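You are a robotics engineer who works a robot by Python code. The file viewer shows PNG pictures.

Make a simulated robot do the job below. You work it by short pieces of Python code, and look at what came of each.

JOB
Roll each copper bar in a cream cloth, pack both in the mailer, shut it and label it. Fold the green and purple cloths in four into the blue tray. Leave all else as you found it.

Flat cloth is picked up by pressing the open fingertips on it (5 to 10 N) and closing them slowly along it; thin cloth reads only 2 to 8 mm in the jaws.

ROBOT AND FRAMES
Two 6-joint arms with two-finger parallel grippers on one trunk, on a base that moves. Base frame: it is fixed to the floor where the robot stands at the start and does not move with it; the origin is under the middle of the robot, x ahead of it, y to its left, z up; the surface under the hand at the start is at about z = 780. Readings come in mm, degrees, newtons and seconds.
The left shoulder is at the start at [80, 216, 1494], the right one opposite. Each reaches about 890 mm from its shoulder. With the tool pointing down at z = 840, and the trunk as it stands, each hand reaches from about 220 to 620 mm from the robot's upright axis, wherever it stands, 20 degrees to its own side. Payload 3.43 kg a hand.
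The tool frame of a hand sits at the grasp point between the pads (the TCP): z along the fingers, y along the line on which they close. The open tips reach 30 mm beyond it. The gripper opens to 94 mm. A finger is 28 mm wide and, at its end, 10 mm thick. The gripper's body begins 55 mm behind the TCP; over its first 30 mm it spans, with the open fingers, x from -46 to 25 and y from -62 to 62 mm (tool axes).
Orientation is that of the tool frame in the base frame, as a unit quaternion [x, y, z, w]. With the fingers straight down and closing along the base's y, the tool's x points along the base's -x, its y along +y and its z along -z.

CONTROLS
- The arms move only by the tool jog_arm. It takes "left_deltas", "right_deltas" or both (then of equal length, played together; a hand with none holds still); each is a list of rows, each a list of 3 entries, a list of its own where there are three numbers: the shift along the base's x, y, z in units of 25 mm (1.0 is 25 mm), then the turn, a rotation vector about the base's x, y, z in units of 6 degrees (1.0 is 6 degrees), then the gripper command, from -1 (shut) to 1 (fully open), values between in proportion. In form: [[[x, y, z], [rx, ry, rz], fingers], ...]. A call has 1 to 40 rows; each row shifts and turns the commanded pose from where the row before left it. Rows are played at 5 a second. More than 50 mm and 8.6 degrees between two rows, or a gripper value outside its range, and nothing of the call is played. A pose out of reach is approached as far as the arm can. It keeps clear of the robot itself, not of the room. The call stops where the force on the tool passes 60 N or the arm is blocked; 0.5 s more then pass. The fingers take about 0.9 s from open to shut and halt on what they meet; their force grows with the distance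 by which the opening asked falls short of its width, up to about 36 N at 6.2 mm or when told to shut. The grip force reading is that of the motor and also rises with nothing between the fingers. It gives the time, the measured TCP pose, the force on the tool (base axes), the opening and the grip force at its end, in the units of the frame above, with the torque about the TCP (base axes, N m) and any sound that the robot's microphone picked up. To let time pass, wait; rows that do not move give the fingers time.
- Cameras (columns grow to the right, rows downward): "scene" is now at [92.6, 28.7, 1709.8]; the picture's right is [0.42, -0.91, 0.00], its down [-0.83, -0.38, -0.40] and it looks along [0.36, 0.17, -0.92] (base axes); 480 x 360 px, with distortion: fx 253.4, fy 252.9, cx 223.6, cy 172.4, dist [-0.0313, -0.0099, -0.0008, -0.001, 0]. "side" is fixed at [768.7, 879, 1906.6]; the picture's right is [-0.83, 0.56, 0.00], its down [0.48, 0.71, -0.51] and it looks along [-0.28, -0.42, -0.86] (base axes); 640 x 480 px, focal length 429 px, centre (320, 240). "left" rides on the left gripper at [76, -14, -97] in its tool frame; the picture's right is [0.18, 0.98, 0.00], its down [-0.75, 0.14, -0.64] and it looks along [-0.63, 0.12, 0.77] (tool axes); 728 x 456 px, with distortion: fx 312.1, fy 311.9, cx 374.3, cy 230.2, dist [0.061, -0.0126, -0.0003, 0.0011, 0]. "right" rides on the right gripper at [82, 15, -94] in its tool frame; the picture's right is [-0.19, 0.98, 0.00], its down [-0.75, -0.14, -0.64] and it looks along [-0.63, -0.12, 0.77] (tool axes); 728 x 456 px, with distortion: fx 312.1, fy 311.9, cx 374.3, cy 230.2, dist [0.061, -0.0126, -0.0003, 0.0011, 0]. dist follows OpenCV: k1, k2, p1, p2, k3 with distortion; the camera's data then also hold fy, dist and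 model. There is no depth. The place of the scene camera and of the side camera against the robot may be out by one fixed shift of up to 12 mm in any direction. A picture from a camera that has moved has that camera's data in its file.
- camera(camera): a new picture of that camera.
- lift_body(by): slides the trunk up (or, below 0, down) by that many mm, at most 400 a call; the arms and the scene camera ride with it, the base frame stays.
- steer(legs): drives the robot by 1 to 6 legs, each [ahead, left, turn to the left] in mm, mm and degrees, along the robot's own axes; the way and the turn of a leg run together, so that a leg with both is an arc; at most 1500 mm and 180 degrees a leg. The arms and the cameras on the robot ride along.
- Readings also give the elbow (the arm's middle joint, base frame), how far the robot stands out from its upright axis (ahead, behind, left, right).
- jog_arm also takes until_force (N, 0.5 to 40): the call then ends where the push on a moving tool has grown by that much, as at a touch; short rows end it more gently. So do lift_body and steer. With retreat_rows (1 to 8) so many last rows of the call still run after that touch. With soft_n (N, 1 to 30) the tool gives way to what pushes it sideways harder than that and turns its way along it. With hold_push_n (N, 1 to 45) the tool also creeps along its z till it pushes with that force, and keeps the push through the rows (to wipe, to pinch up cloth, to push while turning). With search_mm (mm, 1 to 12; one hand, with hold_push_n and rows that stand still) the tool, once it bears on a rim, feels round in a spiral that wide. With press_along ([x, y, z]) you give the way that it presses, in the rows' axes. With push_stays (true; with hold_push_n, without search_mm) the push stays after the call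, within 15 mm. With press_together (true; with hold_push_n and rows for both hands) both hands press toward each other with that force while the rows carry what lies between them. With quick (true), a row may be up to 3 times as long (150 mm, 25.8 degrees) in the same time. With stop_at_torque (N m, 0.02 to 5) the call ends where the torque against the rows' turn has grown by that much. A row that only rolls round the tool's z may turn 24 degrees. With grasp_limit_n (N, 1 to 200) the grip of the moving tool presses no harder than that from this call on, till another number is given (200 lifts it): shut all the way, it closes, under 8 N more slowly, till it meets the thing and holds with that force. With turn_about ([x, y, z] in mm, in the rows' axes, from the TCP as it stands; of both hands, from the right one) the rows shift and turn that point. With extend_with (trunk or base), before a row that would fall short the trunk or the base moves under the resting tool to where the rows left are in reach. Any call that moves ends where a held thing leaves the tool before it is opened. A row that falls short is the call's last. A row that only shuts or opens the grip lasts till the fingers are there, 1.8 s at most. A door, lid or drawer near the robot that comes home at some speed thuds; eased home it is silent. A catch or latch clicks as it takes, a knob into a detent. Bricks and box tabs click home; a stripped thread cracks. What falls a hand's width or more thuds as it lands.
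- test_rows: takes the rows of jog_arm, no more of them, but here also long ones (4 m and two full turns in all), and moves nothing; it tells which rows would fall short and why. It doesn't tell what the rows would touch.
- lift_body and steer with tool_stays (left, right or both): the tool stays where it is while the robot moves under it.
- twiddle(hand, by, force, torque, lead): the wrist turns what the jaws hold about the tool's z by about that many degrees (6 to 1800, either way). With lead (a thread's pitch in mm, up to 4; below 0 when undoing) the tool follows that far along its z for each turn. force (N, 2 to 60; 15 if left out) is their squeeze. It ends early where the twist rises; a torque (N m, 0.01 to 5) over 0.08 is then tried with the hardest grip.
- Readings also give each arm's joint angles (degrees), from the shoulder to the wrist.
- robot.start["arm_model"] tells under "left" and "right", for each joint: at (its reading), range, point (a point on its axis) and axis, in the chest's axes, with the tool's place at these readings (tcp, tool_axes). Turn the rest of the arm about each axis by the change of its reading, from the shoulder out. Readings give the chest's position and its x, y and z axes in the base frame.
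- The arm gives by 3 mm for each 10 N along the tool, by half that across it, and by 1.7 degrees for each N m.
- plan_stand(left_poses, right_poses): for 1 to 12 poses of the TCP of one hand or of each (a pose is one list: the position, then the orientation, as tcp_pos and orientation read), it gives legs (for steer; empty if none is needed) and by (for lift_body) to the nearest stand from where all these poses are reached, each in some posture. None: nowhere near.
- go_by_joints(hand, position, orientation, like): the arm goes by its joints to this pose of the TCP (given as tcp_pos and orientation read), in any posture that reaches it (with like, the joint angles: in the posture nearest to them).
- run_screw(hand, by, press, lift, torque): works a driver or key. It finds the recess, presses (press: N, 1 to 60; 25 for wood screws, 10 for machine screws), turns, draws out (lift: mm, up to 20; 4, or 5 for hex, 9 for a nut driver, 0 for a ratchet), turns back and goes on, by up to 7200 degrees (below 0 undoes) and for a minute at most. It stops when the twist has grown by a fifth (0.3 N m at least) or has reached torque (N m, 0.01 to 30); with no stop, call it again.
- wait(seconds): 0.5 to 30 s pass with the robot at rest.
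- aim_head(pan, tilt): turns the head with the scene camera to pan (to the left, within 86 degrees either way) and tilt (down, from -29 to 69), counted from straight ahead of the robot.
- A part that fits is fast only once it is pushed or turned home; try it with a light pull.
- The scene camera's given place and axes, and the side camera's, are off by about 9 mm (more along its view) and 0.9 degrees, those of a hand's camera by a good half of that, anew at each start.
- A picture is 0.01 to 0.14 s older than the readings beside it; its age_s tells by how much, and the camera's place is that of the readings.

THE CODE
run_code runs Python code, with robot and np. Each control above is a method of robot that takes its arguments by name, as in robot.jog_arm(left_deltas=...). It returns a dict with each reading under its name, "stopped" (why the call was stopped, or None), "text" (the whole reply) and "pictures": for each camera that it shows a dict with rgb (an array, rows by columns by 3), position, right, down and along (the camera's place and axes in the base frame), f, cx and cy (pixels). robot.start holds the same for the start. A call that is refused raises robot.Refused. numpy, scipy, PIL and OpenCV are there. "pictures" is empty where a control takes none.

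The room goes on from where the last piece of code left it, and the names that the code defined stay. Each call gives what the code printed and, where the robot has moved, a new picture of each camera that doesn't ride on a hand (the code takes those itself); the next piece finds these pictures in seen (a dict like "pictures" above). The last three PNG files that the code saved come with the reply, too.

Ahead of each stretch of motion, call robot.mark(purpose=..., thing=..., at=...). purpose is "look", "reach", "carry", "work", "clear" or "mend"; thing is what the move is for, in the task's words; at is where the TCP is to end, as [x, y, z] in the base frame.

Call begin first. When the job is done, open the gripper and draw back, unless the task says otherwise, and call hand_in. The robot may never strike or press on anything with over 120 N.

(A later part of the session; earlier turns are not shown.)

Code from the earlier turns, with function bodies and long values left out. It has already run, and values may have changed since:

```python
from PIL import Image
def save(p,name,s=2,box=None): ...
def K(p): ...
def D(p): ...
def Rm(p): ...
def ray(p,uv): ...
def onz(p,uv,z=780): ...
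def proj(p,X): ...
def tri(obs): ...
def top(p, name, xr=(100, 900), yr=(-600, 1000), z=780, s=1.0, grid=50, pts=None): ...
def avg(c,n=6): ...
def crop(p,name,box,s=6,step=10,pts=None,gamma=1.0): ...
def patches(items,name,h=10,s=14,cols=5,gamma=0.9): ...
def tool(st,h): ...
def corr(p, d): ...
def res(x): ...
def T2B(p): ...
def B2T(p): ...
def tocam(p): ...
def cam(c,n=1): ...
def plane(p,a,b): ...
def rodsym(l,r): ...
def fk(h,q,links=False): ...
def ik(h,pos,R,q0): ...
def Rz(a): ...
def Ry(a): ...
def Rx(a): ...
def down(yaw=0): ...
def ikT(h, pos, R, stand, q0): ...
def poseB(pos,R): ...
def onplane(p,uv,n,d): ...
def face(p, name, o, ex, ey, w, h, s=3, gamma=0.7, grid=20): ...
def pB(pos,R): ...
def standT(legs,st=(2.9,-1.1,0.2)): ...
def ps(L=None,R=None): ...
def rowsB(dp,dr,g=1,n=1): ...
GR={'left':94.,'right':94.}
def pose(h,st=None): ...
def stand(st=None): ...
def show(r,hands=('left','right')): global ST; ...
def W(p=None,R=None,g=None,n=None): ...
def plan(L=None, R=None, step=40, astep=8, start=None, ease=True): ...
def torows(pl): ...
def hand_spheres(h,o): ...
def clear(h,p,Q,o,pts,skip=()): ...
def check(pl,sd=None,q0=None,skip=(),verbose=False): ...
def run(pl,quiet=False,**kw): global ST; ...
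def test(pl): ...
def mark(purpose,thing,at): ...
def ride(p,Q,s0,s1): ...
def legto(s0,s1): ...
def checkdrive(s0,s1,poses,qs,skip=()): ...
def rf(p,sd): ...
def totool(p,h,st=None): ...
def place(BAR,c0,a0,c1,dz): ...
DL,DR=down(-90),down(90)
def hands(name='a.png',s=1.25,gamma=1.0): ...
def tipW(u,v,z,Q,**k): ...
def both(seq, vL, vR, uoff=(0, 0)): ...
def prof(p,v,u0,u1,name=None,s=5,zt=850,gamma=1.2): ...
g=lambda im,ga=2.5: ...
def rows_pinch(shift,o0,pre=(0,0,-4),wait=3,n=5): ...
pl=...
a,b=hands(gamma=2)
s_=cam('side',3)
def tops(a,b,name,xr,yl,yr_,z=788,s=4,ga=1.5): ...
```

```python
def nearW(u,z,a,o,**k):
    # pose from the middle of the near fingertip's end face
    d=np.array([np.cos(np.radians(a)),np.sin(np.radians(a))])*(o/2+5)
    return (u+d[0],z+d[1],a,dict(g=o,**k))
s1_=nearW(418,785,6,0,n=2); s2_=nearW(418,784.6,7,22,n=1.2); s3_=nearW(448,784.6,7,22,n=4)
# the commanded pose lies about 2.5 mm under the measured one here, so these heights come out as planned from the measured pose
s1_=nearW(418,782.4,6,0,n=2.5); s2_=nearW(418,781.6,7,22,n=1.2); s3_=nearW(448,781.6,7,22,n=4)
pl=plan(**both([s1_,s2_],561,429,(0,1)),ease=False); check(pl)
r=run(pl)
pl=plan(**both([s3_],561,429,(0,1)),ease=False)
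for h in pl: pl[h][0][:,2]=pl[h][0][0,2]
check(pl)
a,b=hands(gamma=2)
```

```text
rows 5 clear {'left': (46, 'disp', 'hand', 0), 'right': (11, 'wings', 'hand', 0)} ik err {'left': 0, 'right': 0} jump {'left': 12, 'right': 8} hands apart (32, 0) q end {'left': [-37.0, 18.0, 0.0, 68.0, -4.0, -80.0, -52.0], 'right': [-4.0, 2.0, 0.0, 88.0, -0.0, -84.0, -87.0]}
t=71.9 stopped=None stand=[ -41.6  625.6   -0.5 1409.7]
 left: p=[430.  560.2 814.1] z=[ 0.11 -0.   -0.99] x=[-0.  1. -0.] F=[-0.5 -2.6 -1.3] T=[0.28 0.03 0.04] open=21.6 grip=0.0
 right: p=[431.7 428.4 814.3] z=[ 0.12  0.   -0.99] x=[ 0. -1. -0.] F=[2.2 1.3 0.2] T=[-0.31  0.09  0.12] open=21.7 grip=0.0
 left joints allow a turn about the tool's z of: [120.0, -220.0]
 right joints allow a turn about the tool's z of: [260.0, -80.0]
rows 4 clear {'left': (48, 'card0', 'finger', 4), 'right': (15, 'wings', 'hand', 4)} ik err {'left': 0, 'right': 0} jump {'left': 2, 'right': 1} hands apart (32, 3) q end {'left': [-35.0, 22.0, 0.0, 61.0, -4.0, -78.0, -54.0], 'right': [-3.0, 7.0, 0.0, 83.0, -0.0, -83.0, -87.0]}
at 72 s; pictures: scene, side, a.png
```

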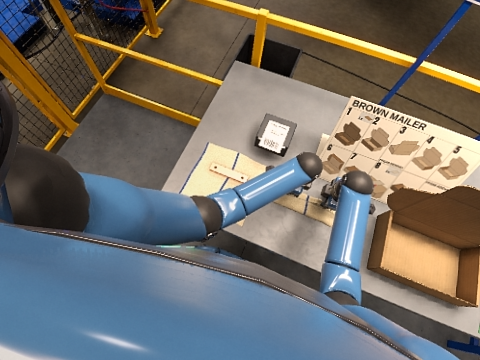

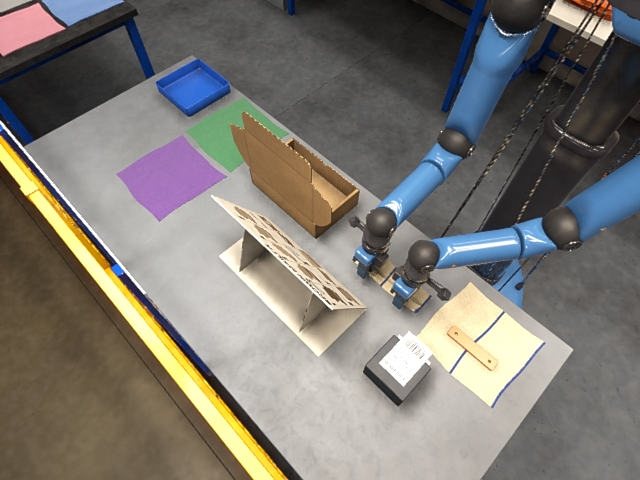

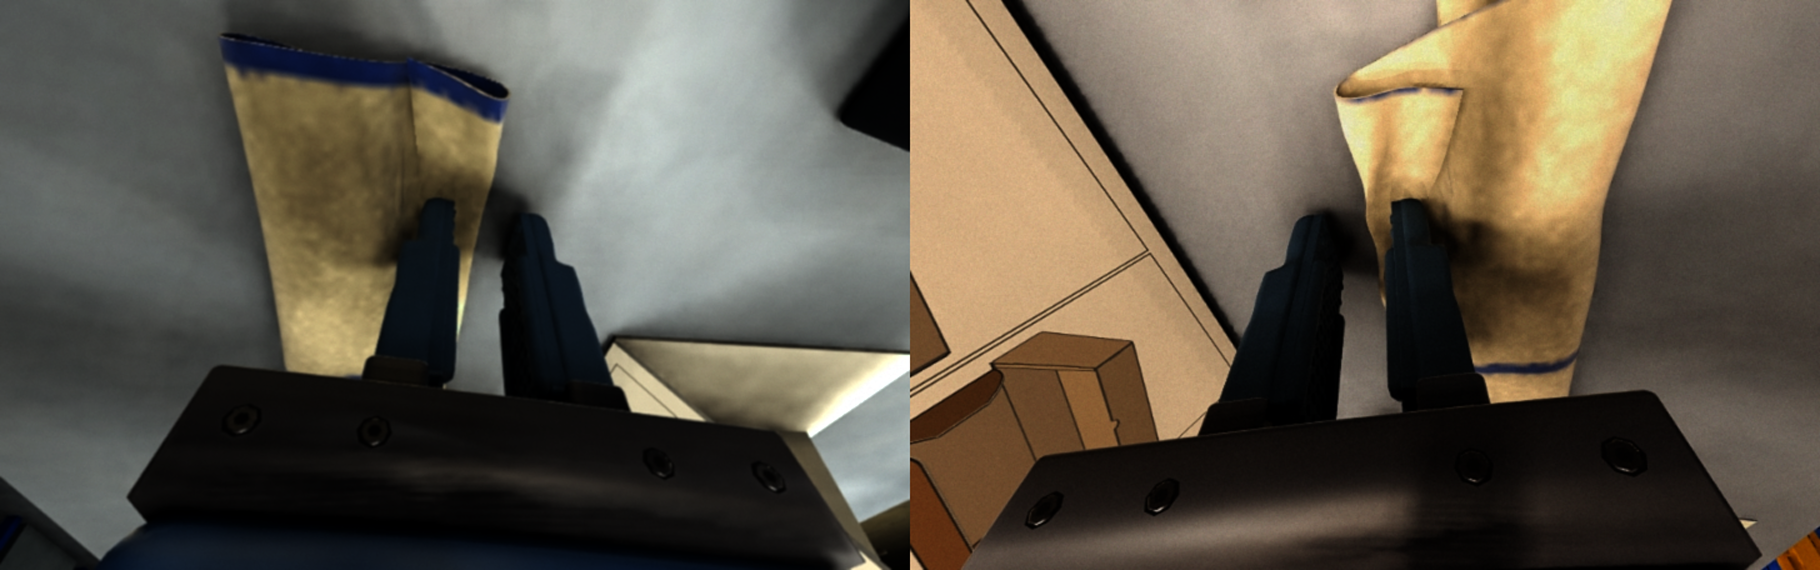

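```python
def rel(h,*steps):
    p=pose(h)[0]; return [W(p+np.array(d,float),**k) for d,k in steps]
st=[((1,0,-1.1),dict(n=1)),((28,0,-1.1),dict(n=4))]
r=run(plan(L=rel('left',*st),R=rel('right',*st),ease=False))
a,b=hands(gamma=1.5); tops(a,b,'b.png',(340,490),(470,640),(340,510),z=783)
```

```text
t=73.3 stopped=None stand=[ -41.4  625.5   -0.5 1409.7]
 left: p=[457.7 560.7 813.8] z=[ 0.11 -0.   -0.99] x=[ 0.  1. -0.] F=[-3.  -3.   4.2] T=[ 0.31 -0.15  0.  ] open=21.8 grip=0.3
 right: p=[459.1 428.5 814.2] z=[ 0.11 -0.   -0.99] x=[ 0. -1.  0.] F=[-0.1  1.6  2. ] T=[-0.43  0.08 -0.08] open=21.8 grip=0.7
 left joints allow a turn about the tool's z of: [110.0, -220.0]
 right joints allow a turn about the tool's z of: [260.0, -80.0]
at 73 s; pictures: scene, side, a.png, b.png
```

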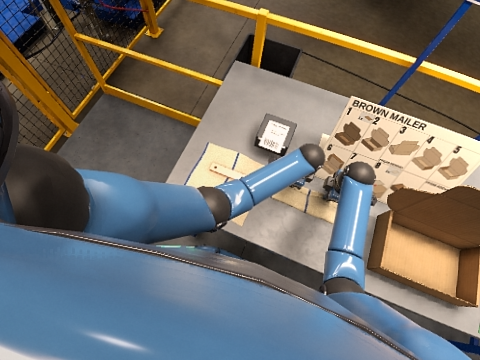

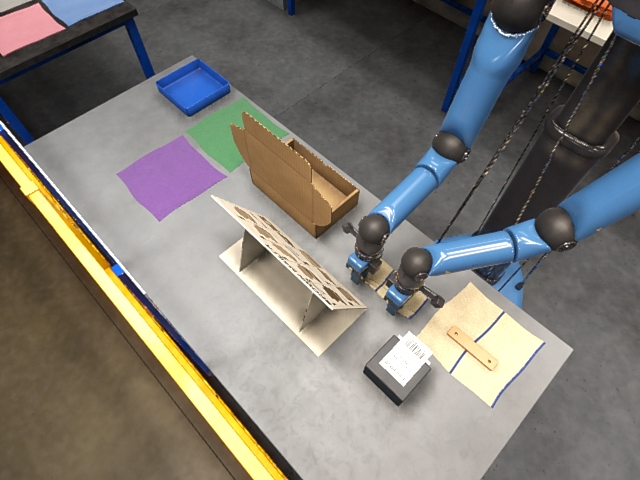

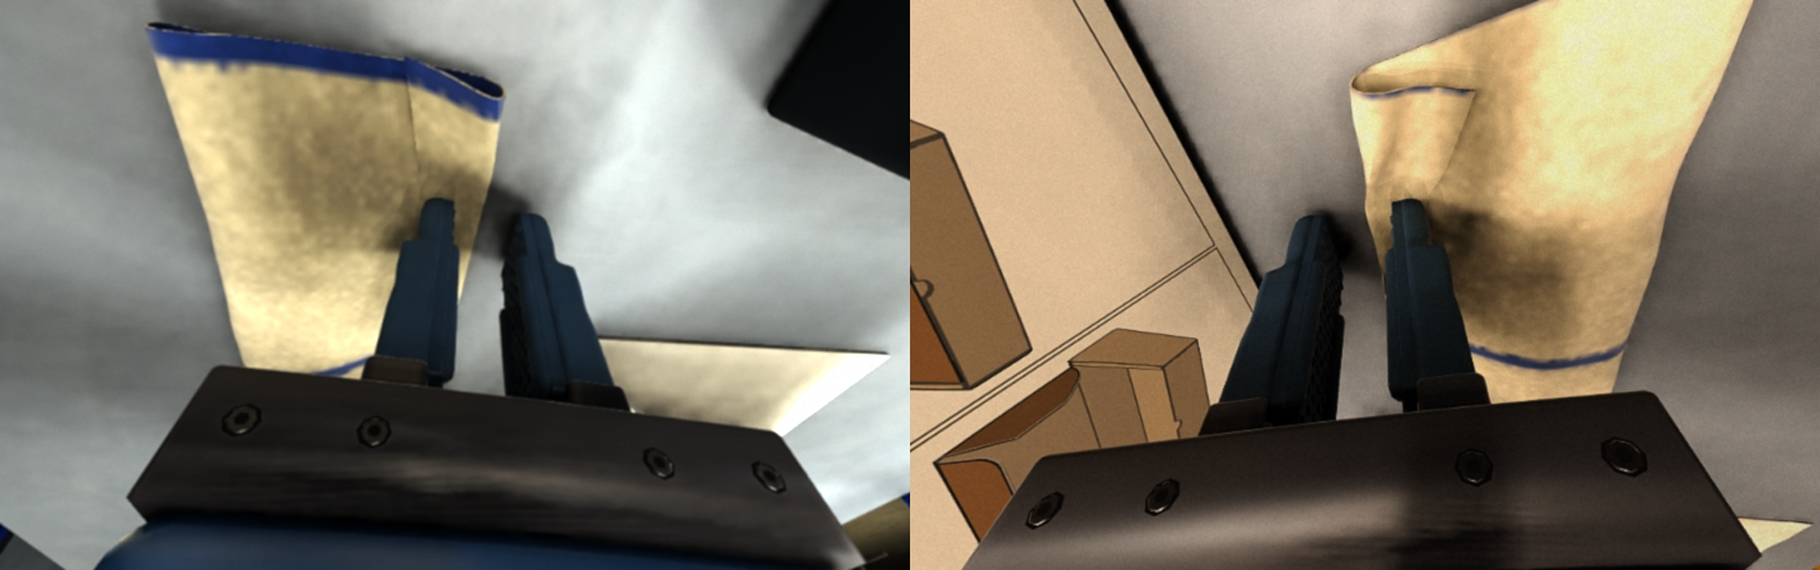

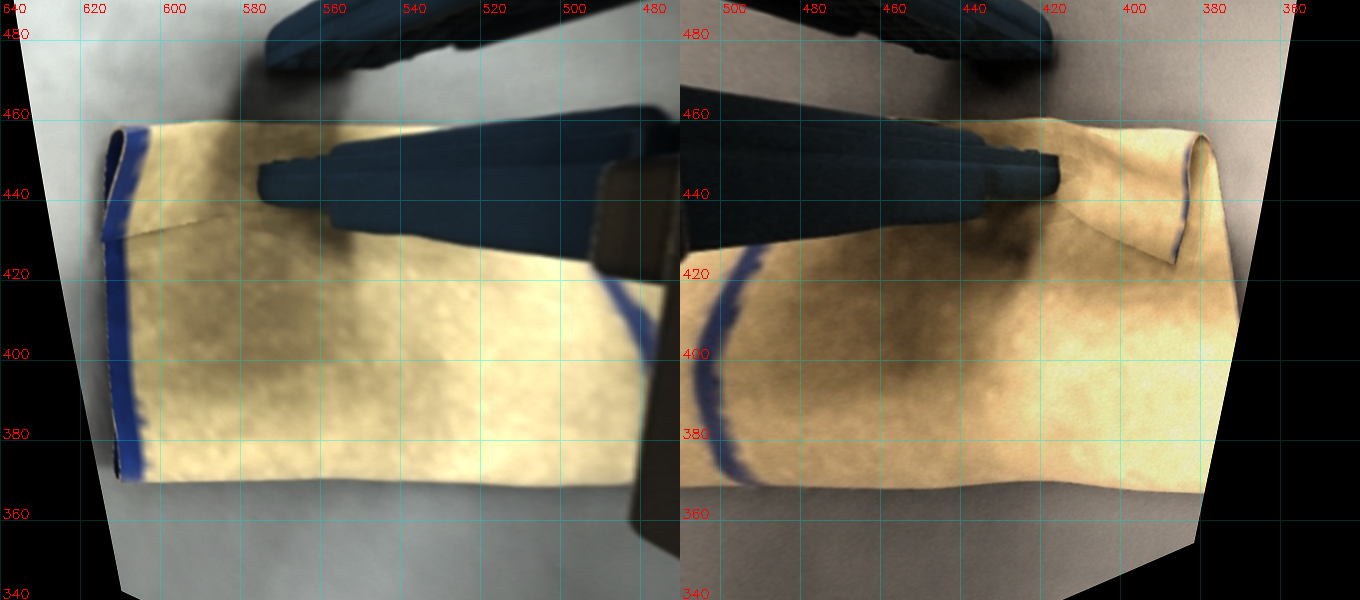

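```python
pl=plan(L=[tipW(460,564,803,Ry(-5)@DL,n=1.5),tipW(452,680,815,DL,g=25),tipW(465,815,805,DL),tipW(470,844,788,DL,n=2)],R=[tipW(462,432,803,Ry(-5)@DR),tipW(452,546,818,DR,g=25),tipW(461,681,805,DR),tipW(465.5,710,788,DR)])
check(pl); test(pl)
mark('reach','cream cloth',pl['left'][0][-1])
r=run(pl)
a,b=hands(gamma=1.5); tops(a,b,'b.png',(360,520),(750,920),(630,800),z=781.3)
s_=cam('side',3); crop(s_,'c.png',(335,215,470,330),s=8,gamma=1.8)
```

```text
rows 12 clear {'left': (21, 'label', 'finger', 6), 'right': (7, 'label', 'finger', 12)} ik err {'left': 0, 'right': 0} jump {'left': 6, 'right': 7} hands apart (32, 0) q end {'left': [1.0, 12.0, 0.0, 77.0, 0.0, -89.0, -90.0], 'right': [-36.0, 31.0, 0.0, 48.0, 0.0, -79.0, -55.0]}
every row is in reach
t=76.1 stopped=None stand=[ -40.8  625.5   -0.5 1409.7]
 left: p=[470.7 844.  816.2] z=[ 0.  0. -1.] x=[0. 1. 0.] F=[ 0.4 -2.4  0.8] T=[0.32 0.06 0.04] open=24.6 grip=0.0
 right: p=[465.7 710.  816.3] z=[-0. -0. -1.] x=[-0. -1.  0.] F=[ 2.   2.  -0.9] T=[-0.26  0.1   0.03] open=24.8 grip=0.1
 left joints allow a turn about the tool's z of: [80.0, -260.0]
 right joints allow a turn about the tool's z of: [220.0, -110.0]
at 76 s; pictures: scene, side, a.png, b.png, c.png
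```

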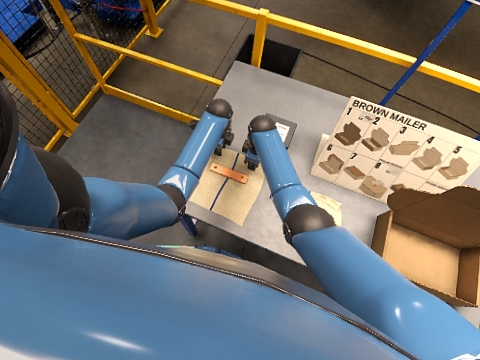

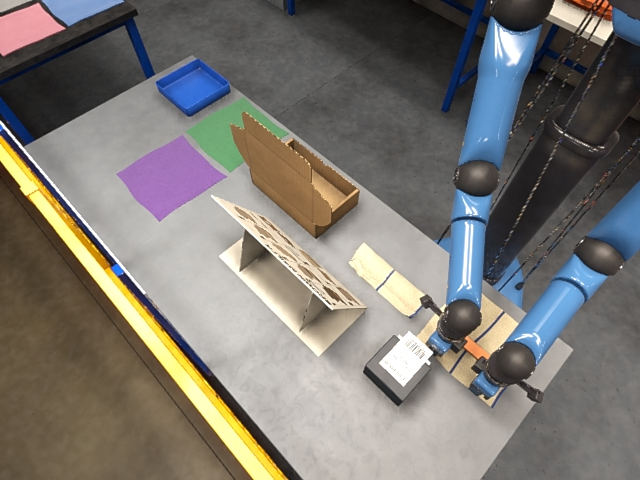

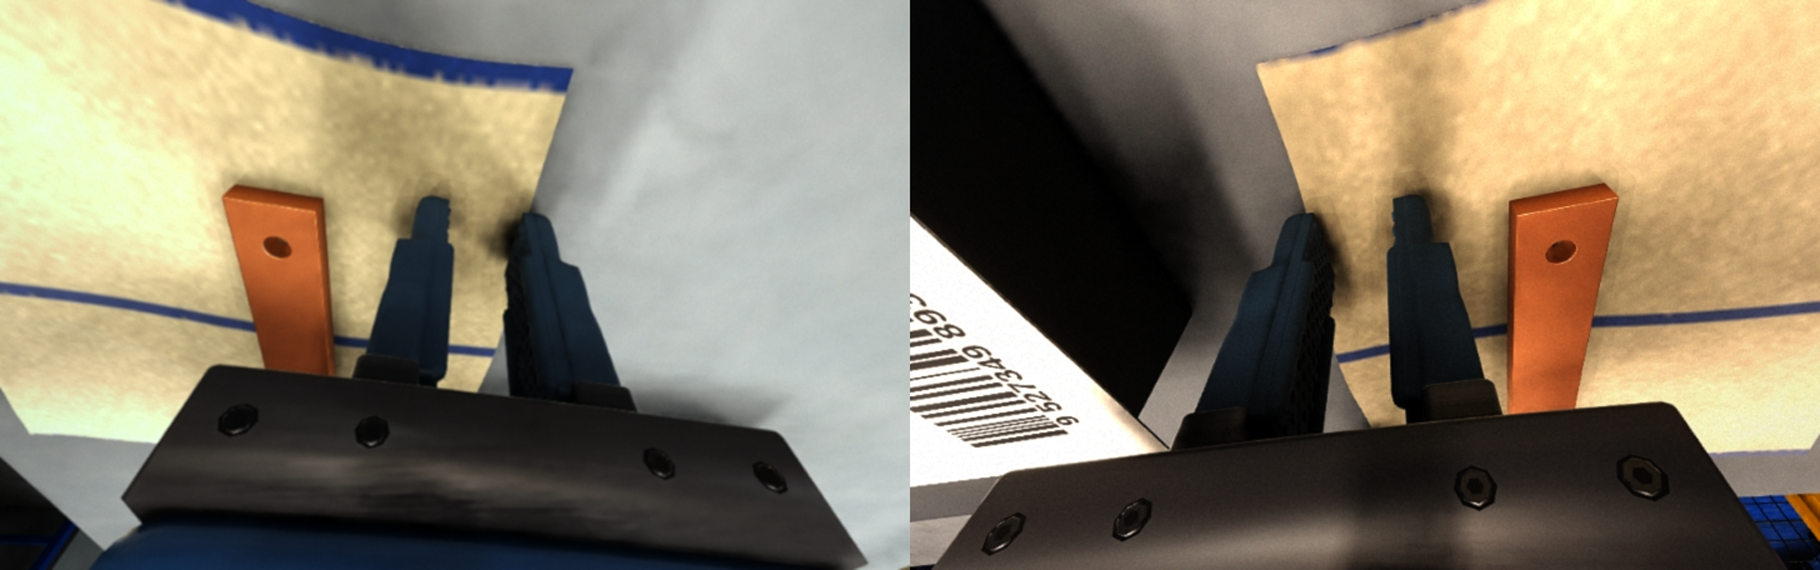

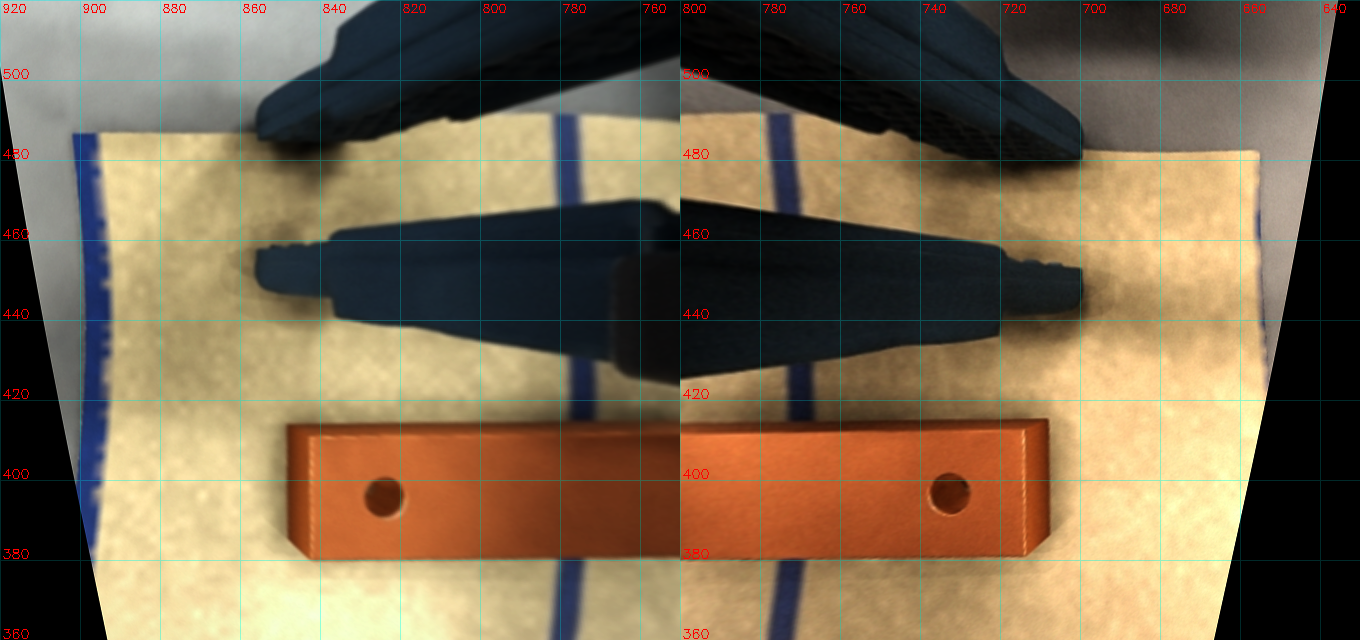

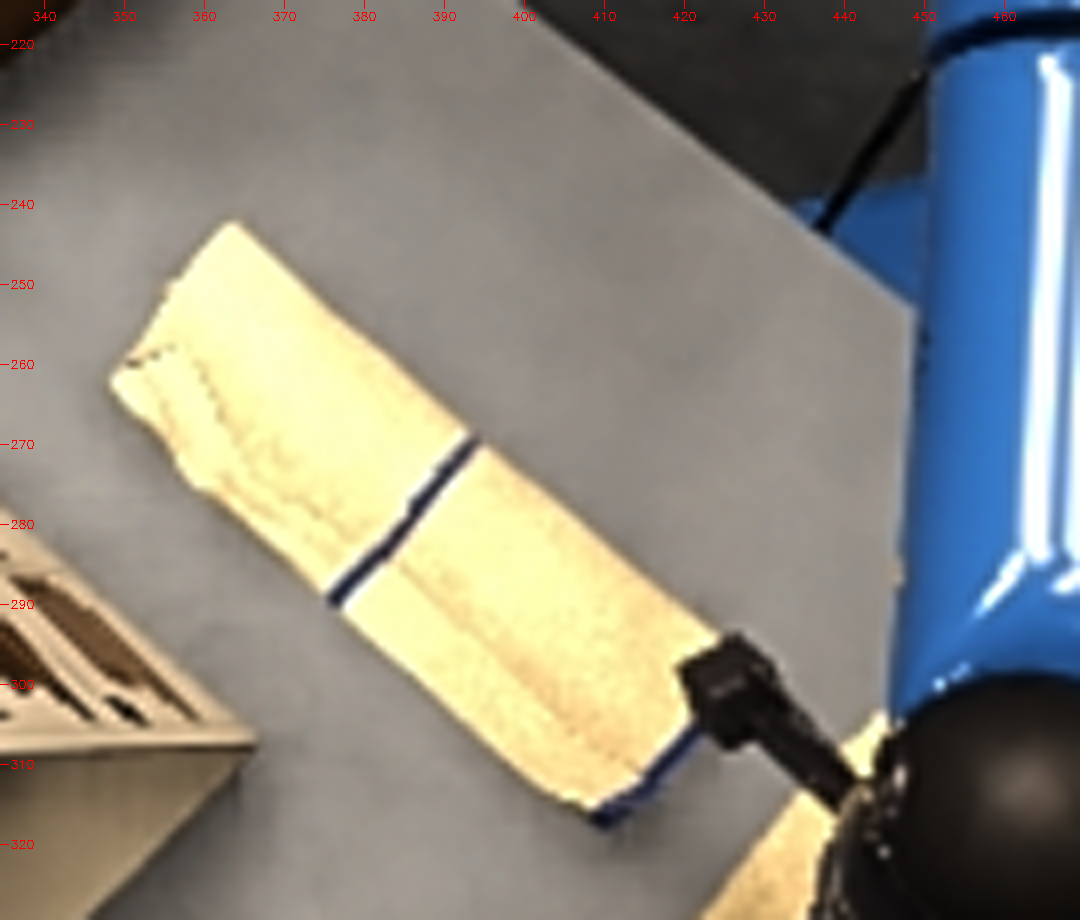

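```python
mark('work','cream cloth',(370,844,822))
rw=rows_pinch((-11,0,0),25,(-1.5,0,-4.3))
r=show(robot.jog_arm(left_deltas=rw,right_deltas=rw,hold_push_n=7)); GR.update(left=0,right=0)
a,b=hands(gamma=1.5)
```

```text
t=78.5 stopped=None stand=[ -42.2  625.1   -0.5 1409.7]
 left: p=[458.7 843.7 811.3] z=[ 0.01  0.   -1.  ] x=[0. 1. 0.] F=[ 2.7 -3.   8.7] T=[0.38 0.42 0.  ] open=2.1 grip=9.0
 right: p=[454.8 711.3 811.5] z=[ 0.01  0.   -1.  ] x=[-0. -1. -0.] F=[4.9 2.3 7.1] T=[-0.3   0.19 -0.05] open=2.2 grip=5.7
 left_mean force: [4.14, -2.33, 7.33]
 right_mean force: [4.2, 2.82, 6.92]
 left joints allow a turn about the tool's z of: [80.0, -260.0]
 right joints allow a turn about the tool's z of: [220.0, -110.0]
at 79 s; pictures: scene, side, a.png
```

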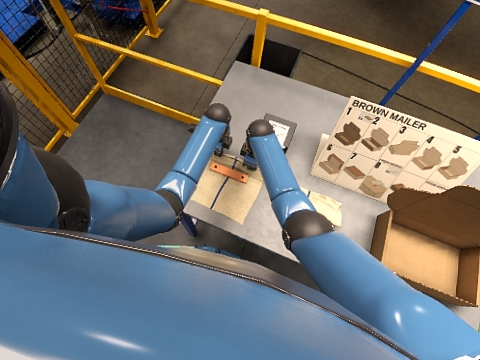

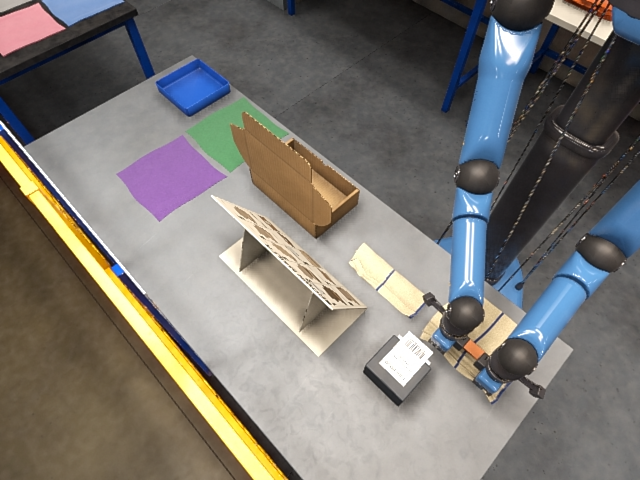

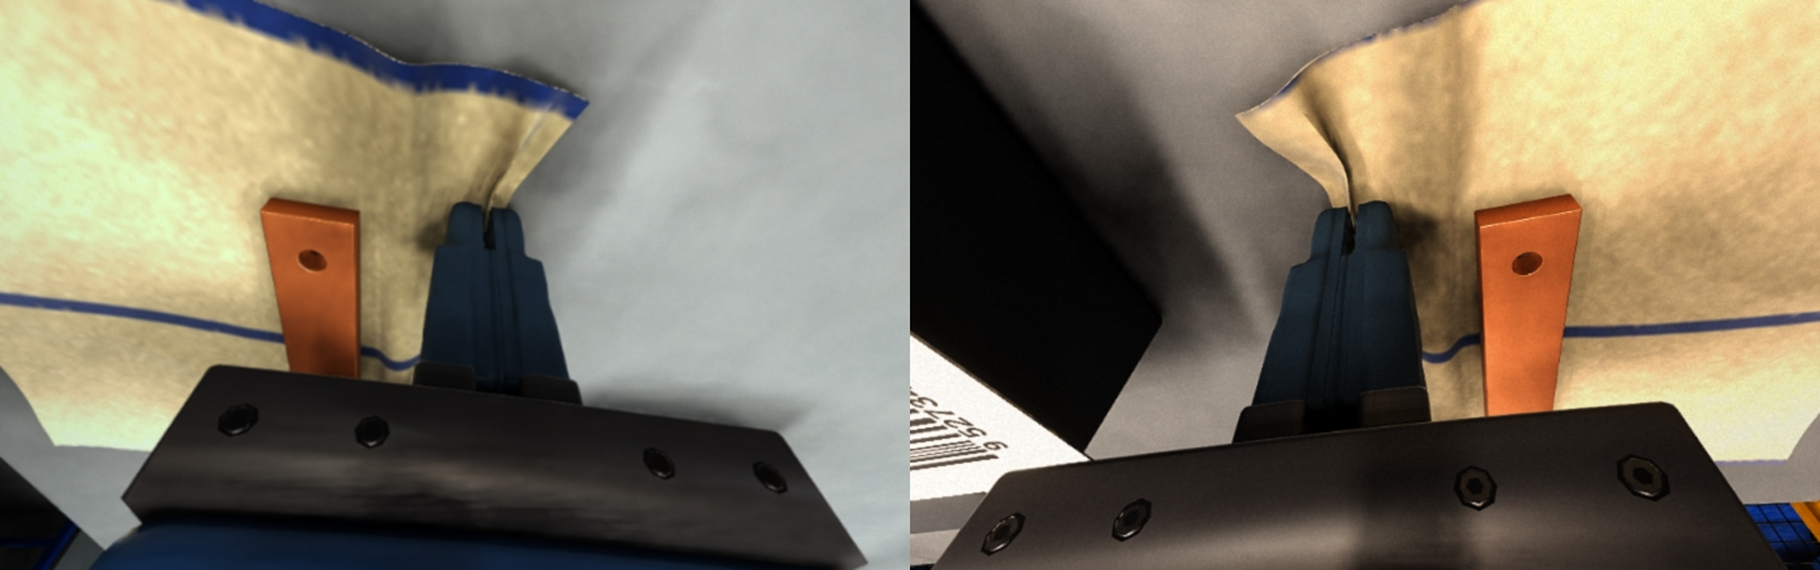

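```python
def cmdstart(hs=('left','right'),dz=-2.2): return {h:(pose(h)[0]+[0,0,dz],pose(h)[1],GR[h]) for h in hs}
pl=plan(**both([(447,803,4,dict(n=1.8)),(418,816,18,{}),(388,802,35,dict(n=2))],844,711,(-2,1)),start=cmdstart())
check(pl); test(pl)
r=run(pl)
a,b=hands(gamma=1.5)
s_=cam('side',3); crop(s_,'c.png',(410,270,560,410),s=7,gamma=1.8)
```

```text
rows 8 clear {'left': (61, 'table', 'hand', 8), 'right': (9, 'label', 'hand', 0)} ik err {'left': 0, 'right': 0} jump {'left': 11, 'right': 10} hands apart (32, 0) q end {'left': [2.0, -22.0, 0.0, 107.0, 1.0, -50.0, -91.0], 'right': [-55.0, 3.0, 0.0, 83.0, -30.0, -67.0, -29.0]}
every row is in reach
t=80.5 stopped=None stand=[ -41.2  625.5   -0.5 1409.7]
 left: p=[367.1 843.9 825.1] z=[ 0.56 -0.   -0.83] x=[-0.    1.   -0.01] F=[-1.9 -4.2 -1. ] T=[ 0.51 -0.3   0.28] open=2.1 grip=8.9
 right: p=[369.7 709.8 824.7] z=[ 0.57  0.   -0.82] x=[ 0. -1.  0.] F=[ 2.6  1.1 -1. ] T=[ 0.28 -0.03  0.18] open=2.1 grip=5.0
 left joints allow a turn about the tool's z of: [80.0, -260.0]
 right joints allow a turn about the tool's z of: [200.0, -140.0]
at 81 s; pictures: scene, side, a.png, c.png
```

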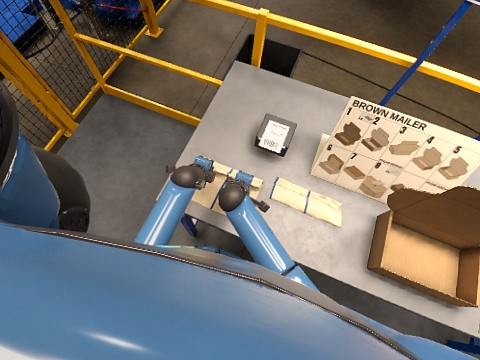

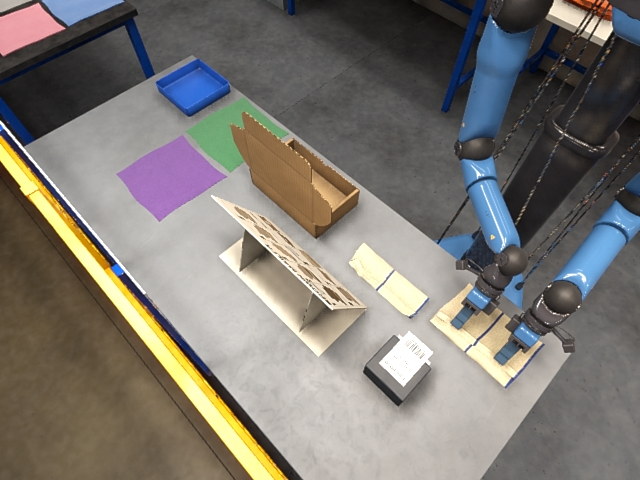

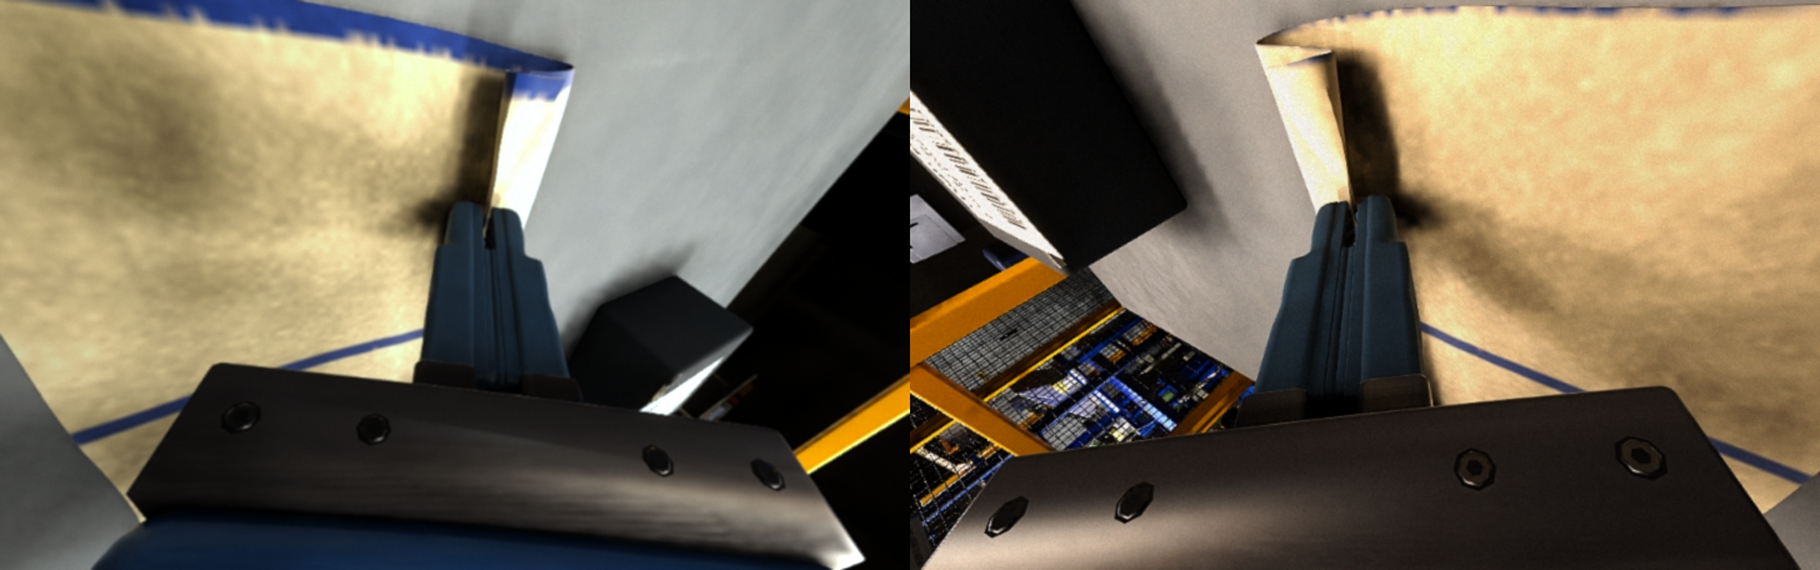

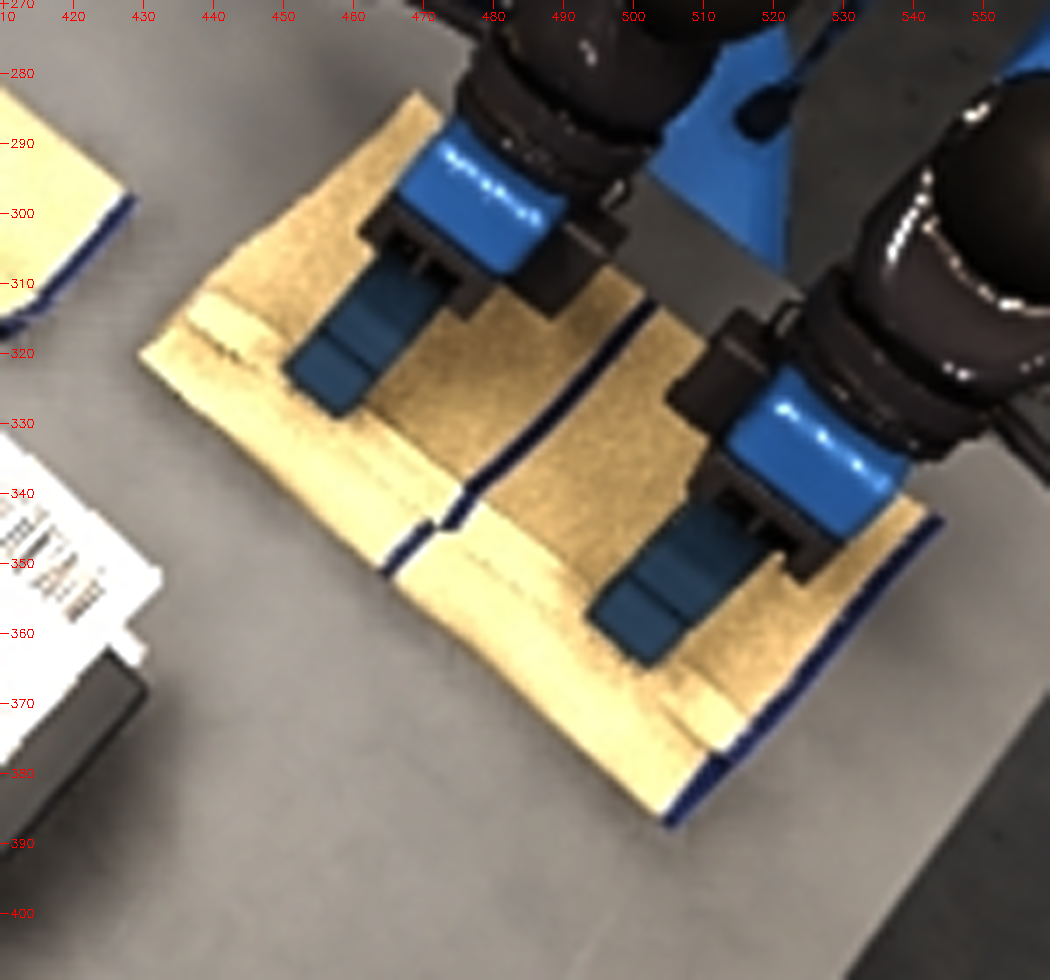

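```python
pl=plan(**both([(386,804,35,dict(g=22,n=1.5))],844,710,(-2,1)),ease=False)
r=run(pl,quiet=True)
pl=plan(L=[tipW(355,844,806,Ry(-30)@DL,n=1.5),tipW(300,844,806,Ry(-10)@DL,g=25),tipW(270,844,787,DL,n=2)],R=[tipW(357,710,806,Ry(-30)@DR),tipW(298,710,806,Ry(-10)@DR,g=25),tipW(265.5,710,787,DR)])
check(pl); test(pl)
mark('reach','cream cloth',pl['left'][0][-1])
r=run(pl)
a,b=hands(gamma=1.5); tops(a,b,'b.png',(220,450),(750,920),(630,800),z=781.3)
s_=cam('side',3); crop(s_,'c.png',(410,270,560,410),s=7,gamma=1.8)
```

```text
rows 8 clear {'left': (61, 'table', 'hand', 0), 'right': (62, 'table', 'hand', 0)} ik err {'left': 0, 'right': 0} jump {'left': 10, 'right': 6} hands apart (34, 2) q end {'left': [1.0, -20.0, 0.0, 110.0, 0.0, -90.0, -91.0], 'right': [-53.0, 4.0, 0.0, 88.0, 0.0, -92.0, -37.0]}
every row is in reach
t=83.9 stopped=None stand=[ -40.8  625.7   -0.5 1409.7]
 left: p=[270.7 844.  817.1] z=[-0.  0. -1.] x=[-0.  1.  0.] F=[ 1.9 -4.3  1.3] T=[0.68 0.37 0.06] open=25.1 grip=0.1
 right: p=[265.7 709.4 817.5] z=[ 0.  0. -1.] x=[ 0. -1. -0.] F=[ 3.1  1.9 -0.9] T=[-0.22  0.27  0.02] open=25.1 grip=0.2
 left joints allow a turn about the tool's z of: [80.0, -260.0]
 right joints allow a turn about the tool's z of: [210.0, -130.0]
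at 84 s; pictures: scene, side, a.png, b.png, c.png
```

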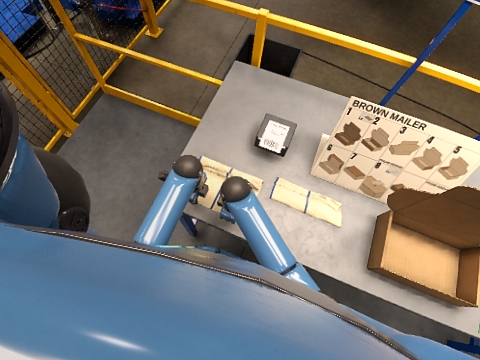

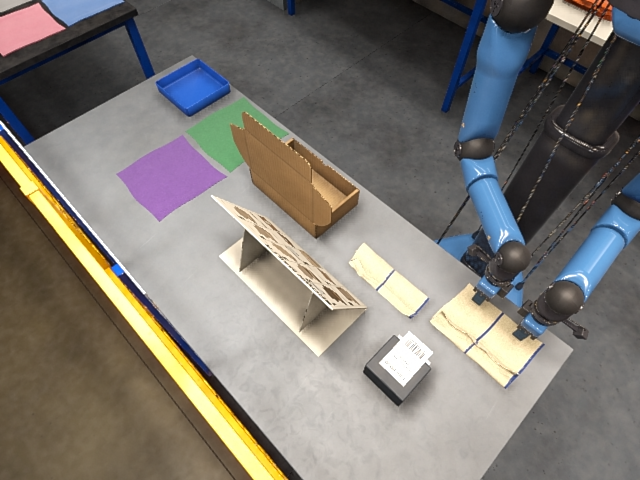

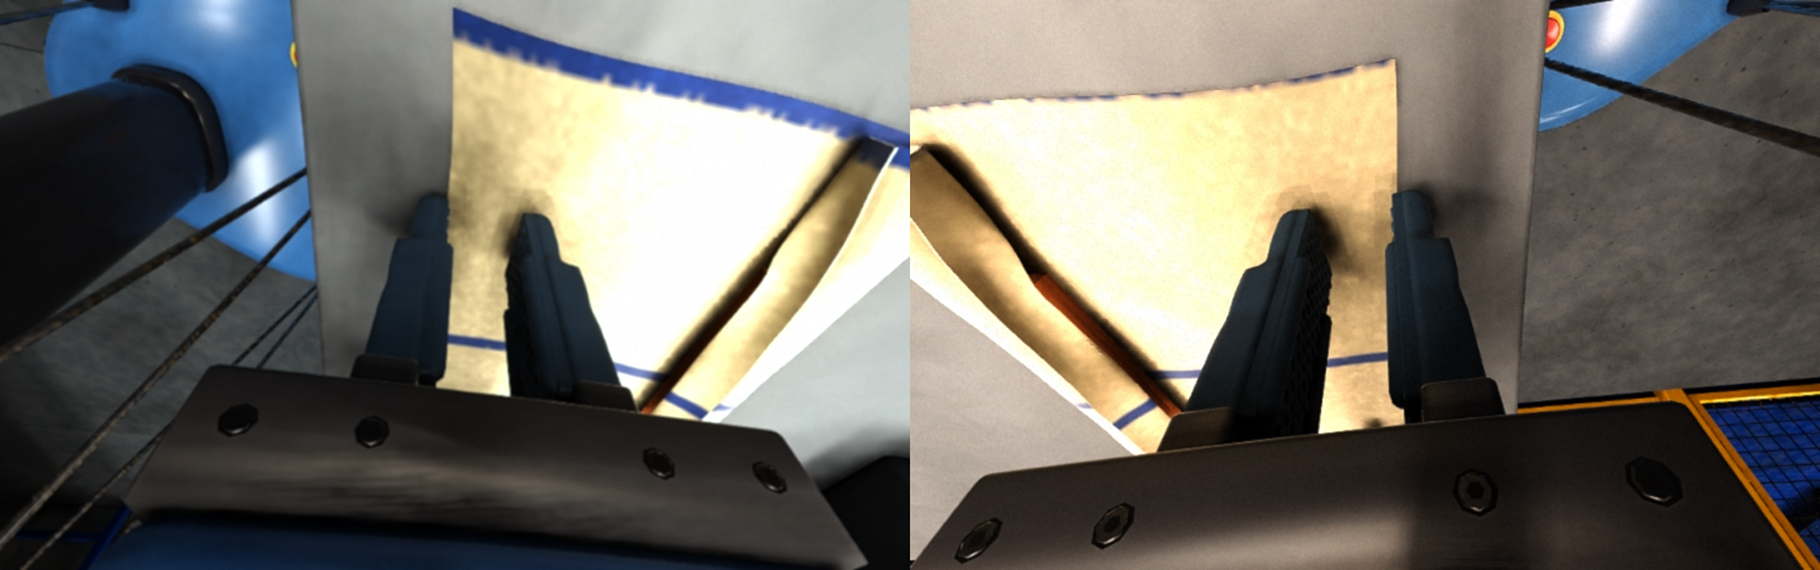

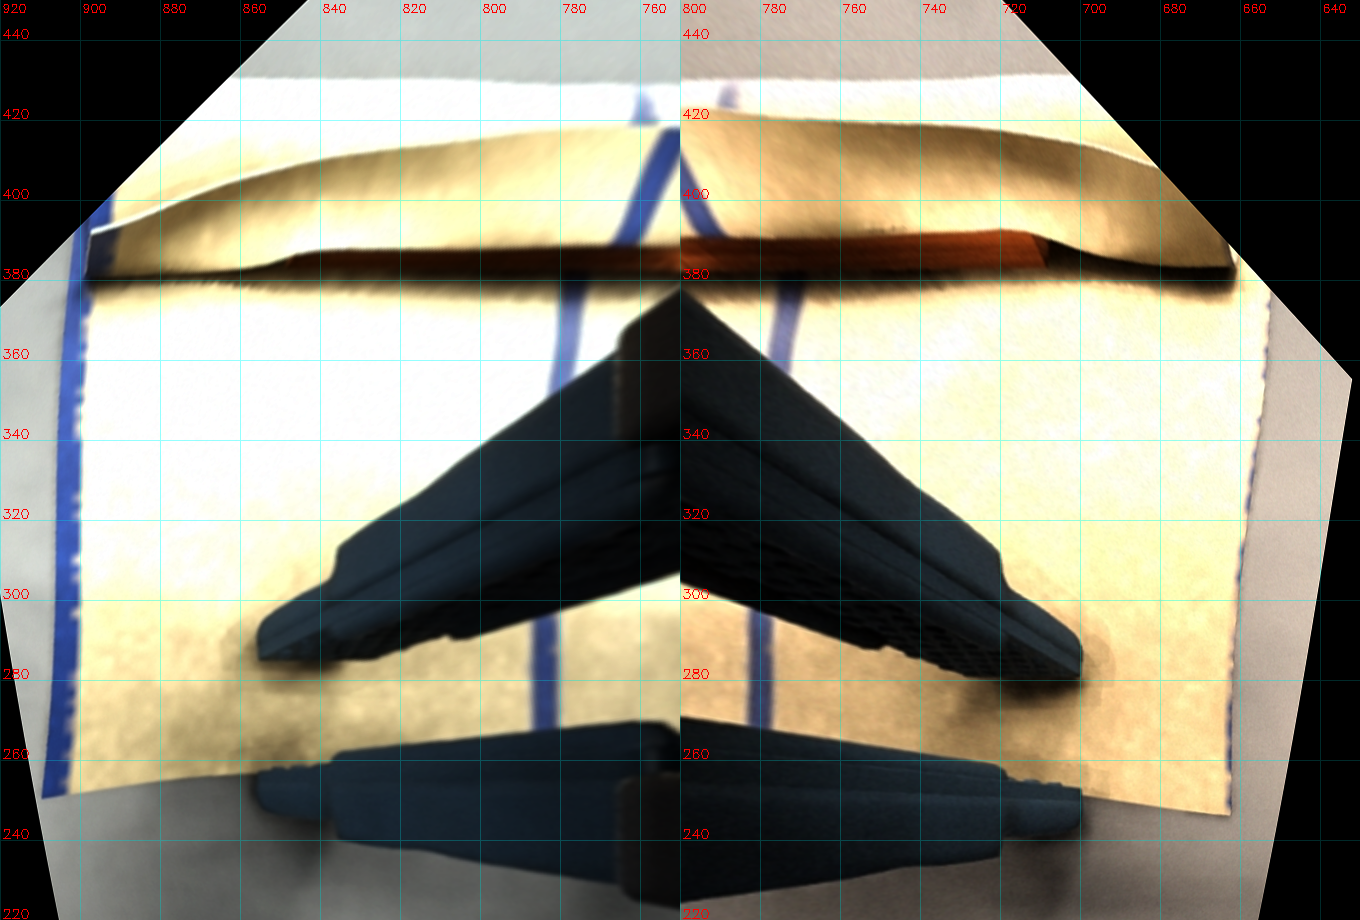

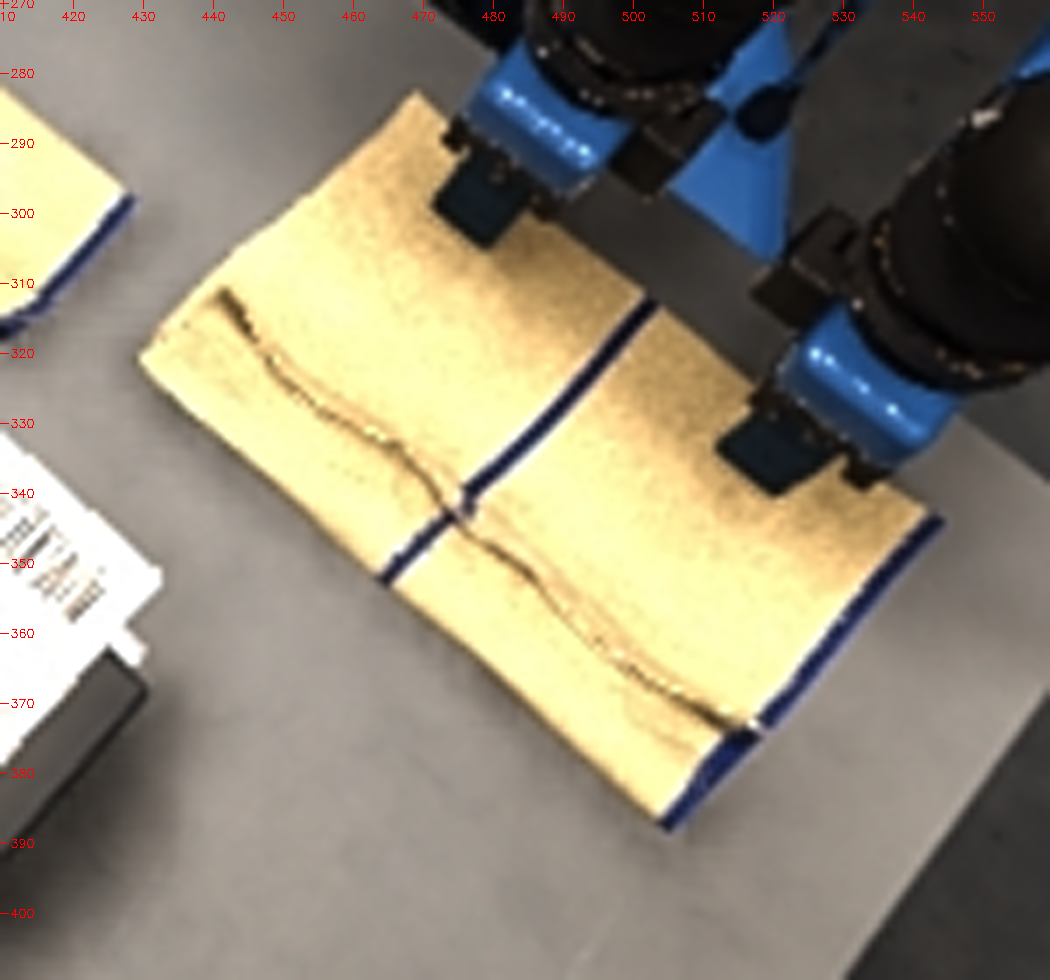

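```python
mark('work','cream cloth',(462,844,822))
r=run(plan(L=[tipW(275,844,784.5,DL,n=1)],R=[tipW(270,709.5,784.5,DR)],ease=False),quiet=True)
rw=rows_pinch((10,0,0),25,(0,0,-3))
r=show(robot.jog_arm(left_deltas=rw,right_deltas=rw,hold_push_n=7)); GR.update(left=0,right=0)
a,b=hands(gamma=1.5)
```

```text
t=87.1 stopped=None stand=[ -42.4  625.2   -0.5 1409.6]
 left: p=[284.4 843.7 811.3] z=[-0. -0. -1.] x=[-0.  1. -0.] F=[-1.7 -2.9  6.3] T=[0.28 0.03 0.07] open=2.0 grip=14.4
 right: p=[279.2 710.2 811.6] z=[ 0.  0. -1.] x=[ 0. -1. -0.] F=[-0.2  0.9  6.5] T=[-0.27  0.05 -0.05] open=2.0 grip=15.1
 left_mean force: [-1.31, -3.6, 7.2]
 right_mean force: [-0.33, 1.3, 6.65]
 left joints allow a turn about the tool's z of: [80.0, -260.0]
 right joints allow a turn about the tool's z of: [210.0, -130.0]
at 88 s; pictures: scene, side, a.png
```

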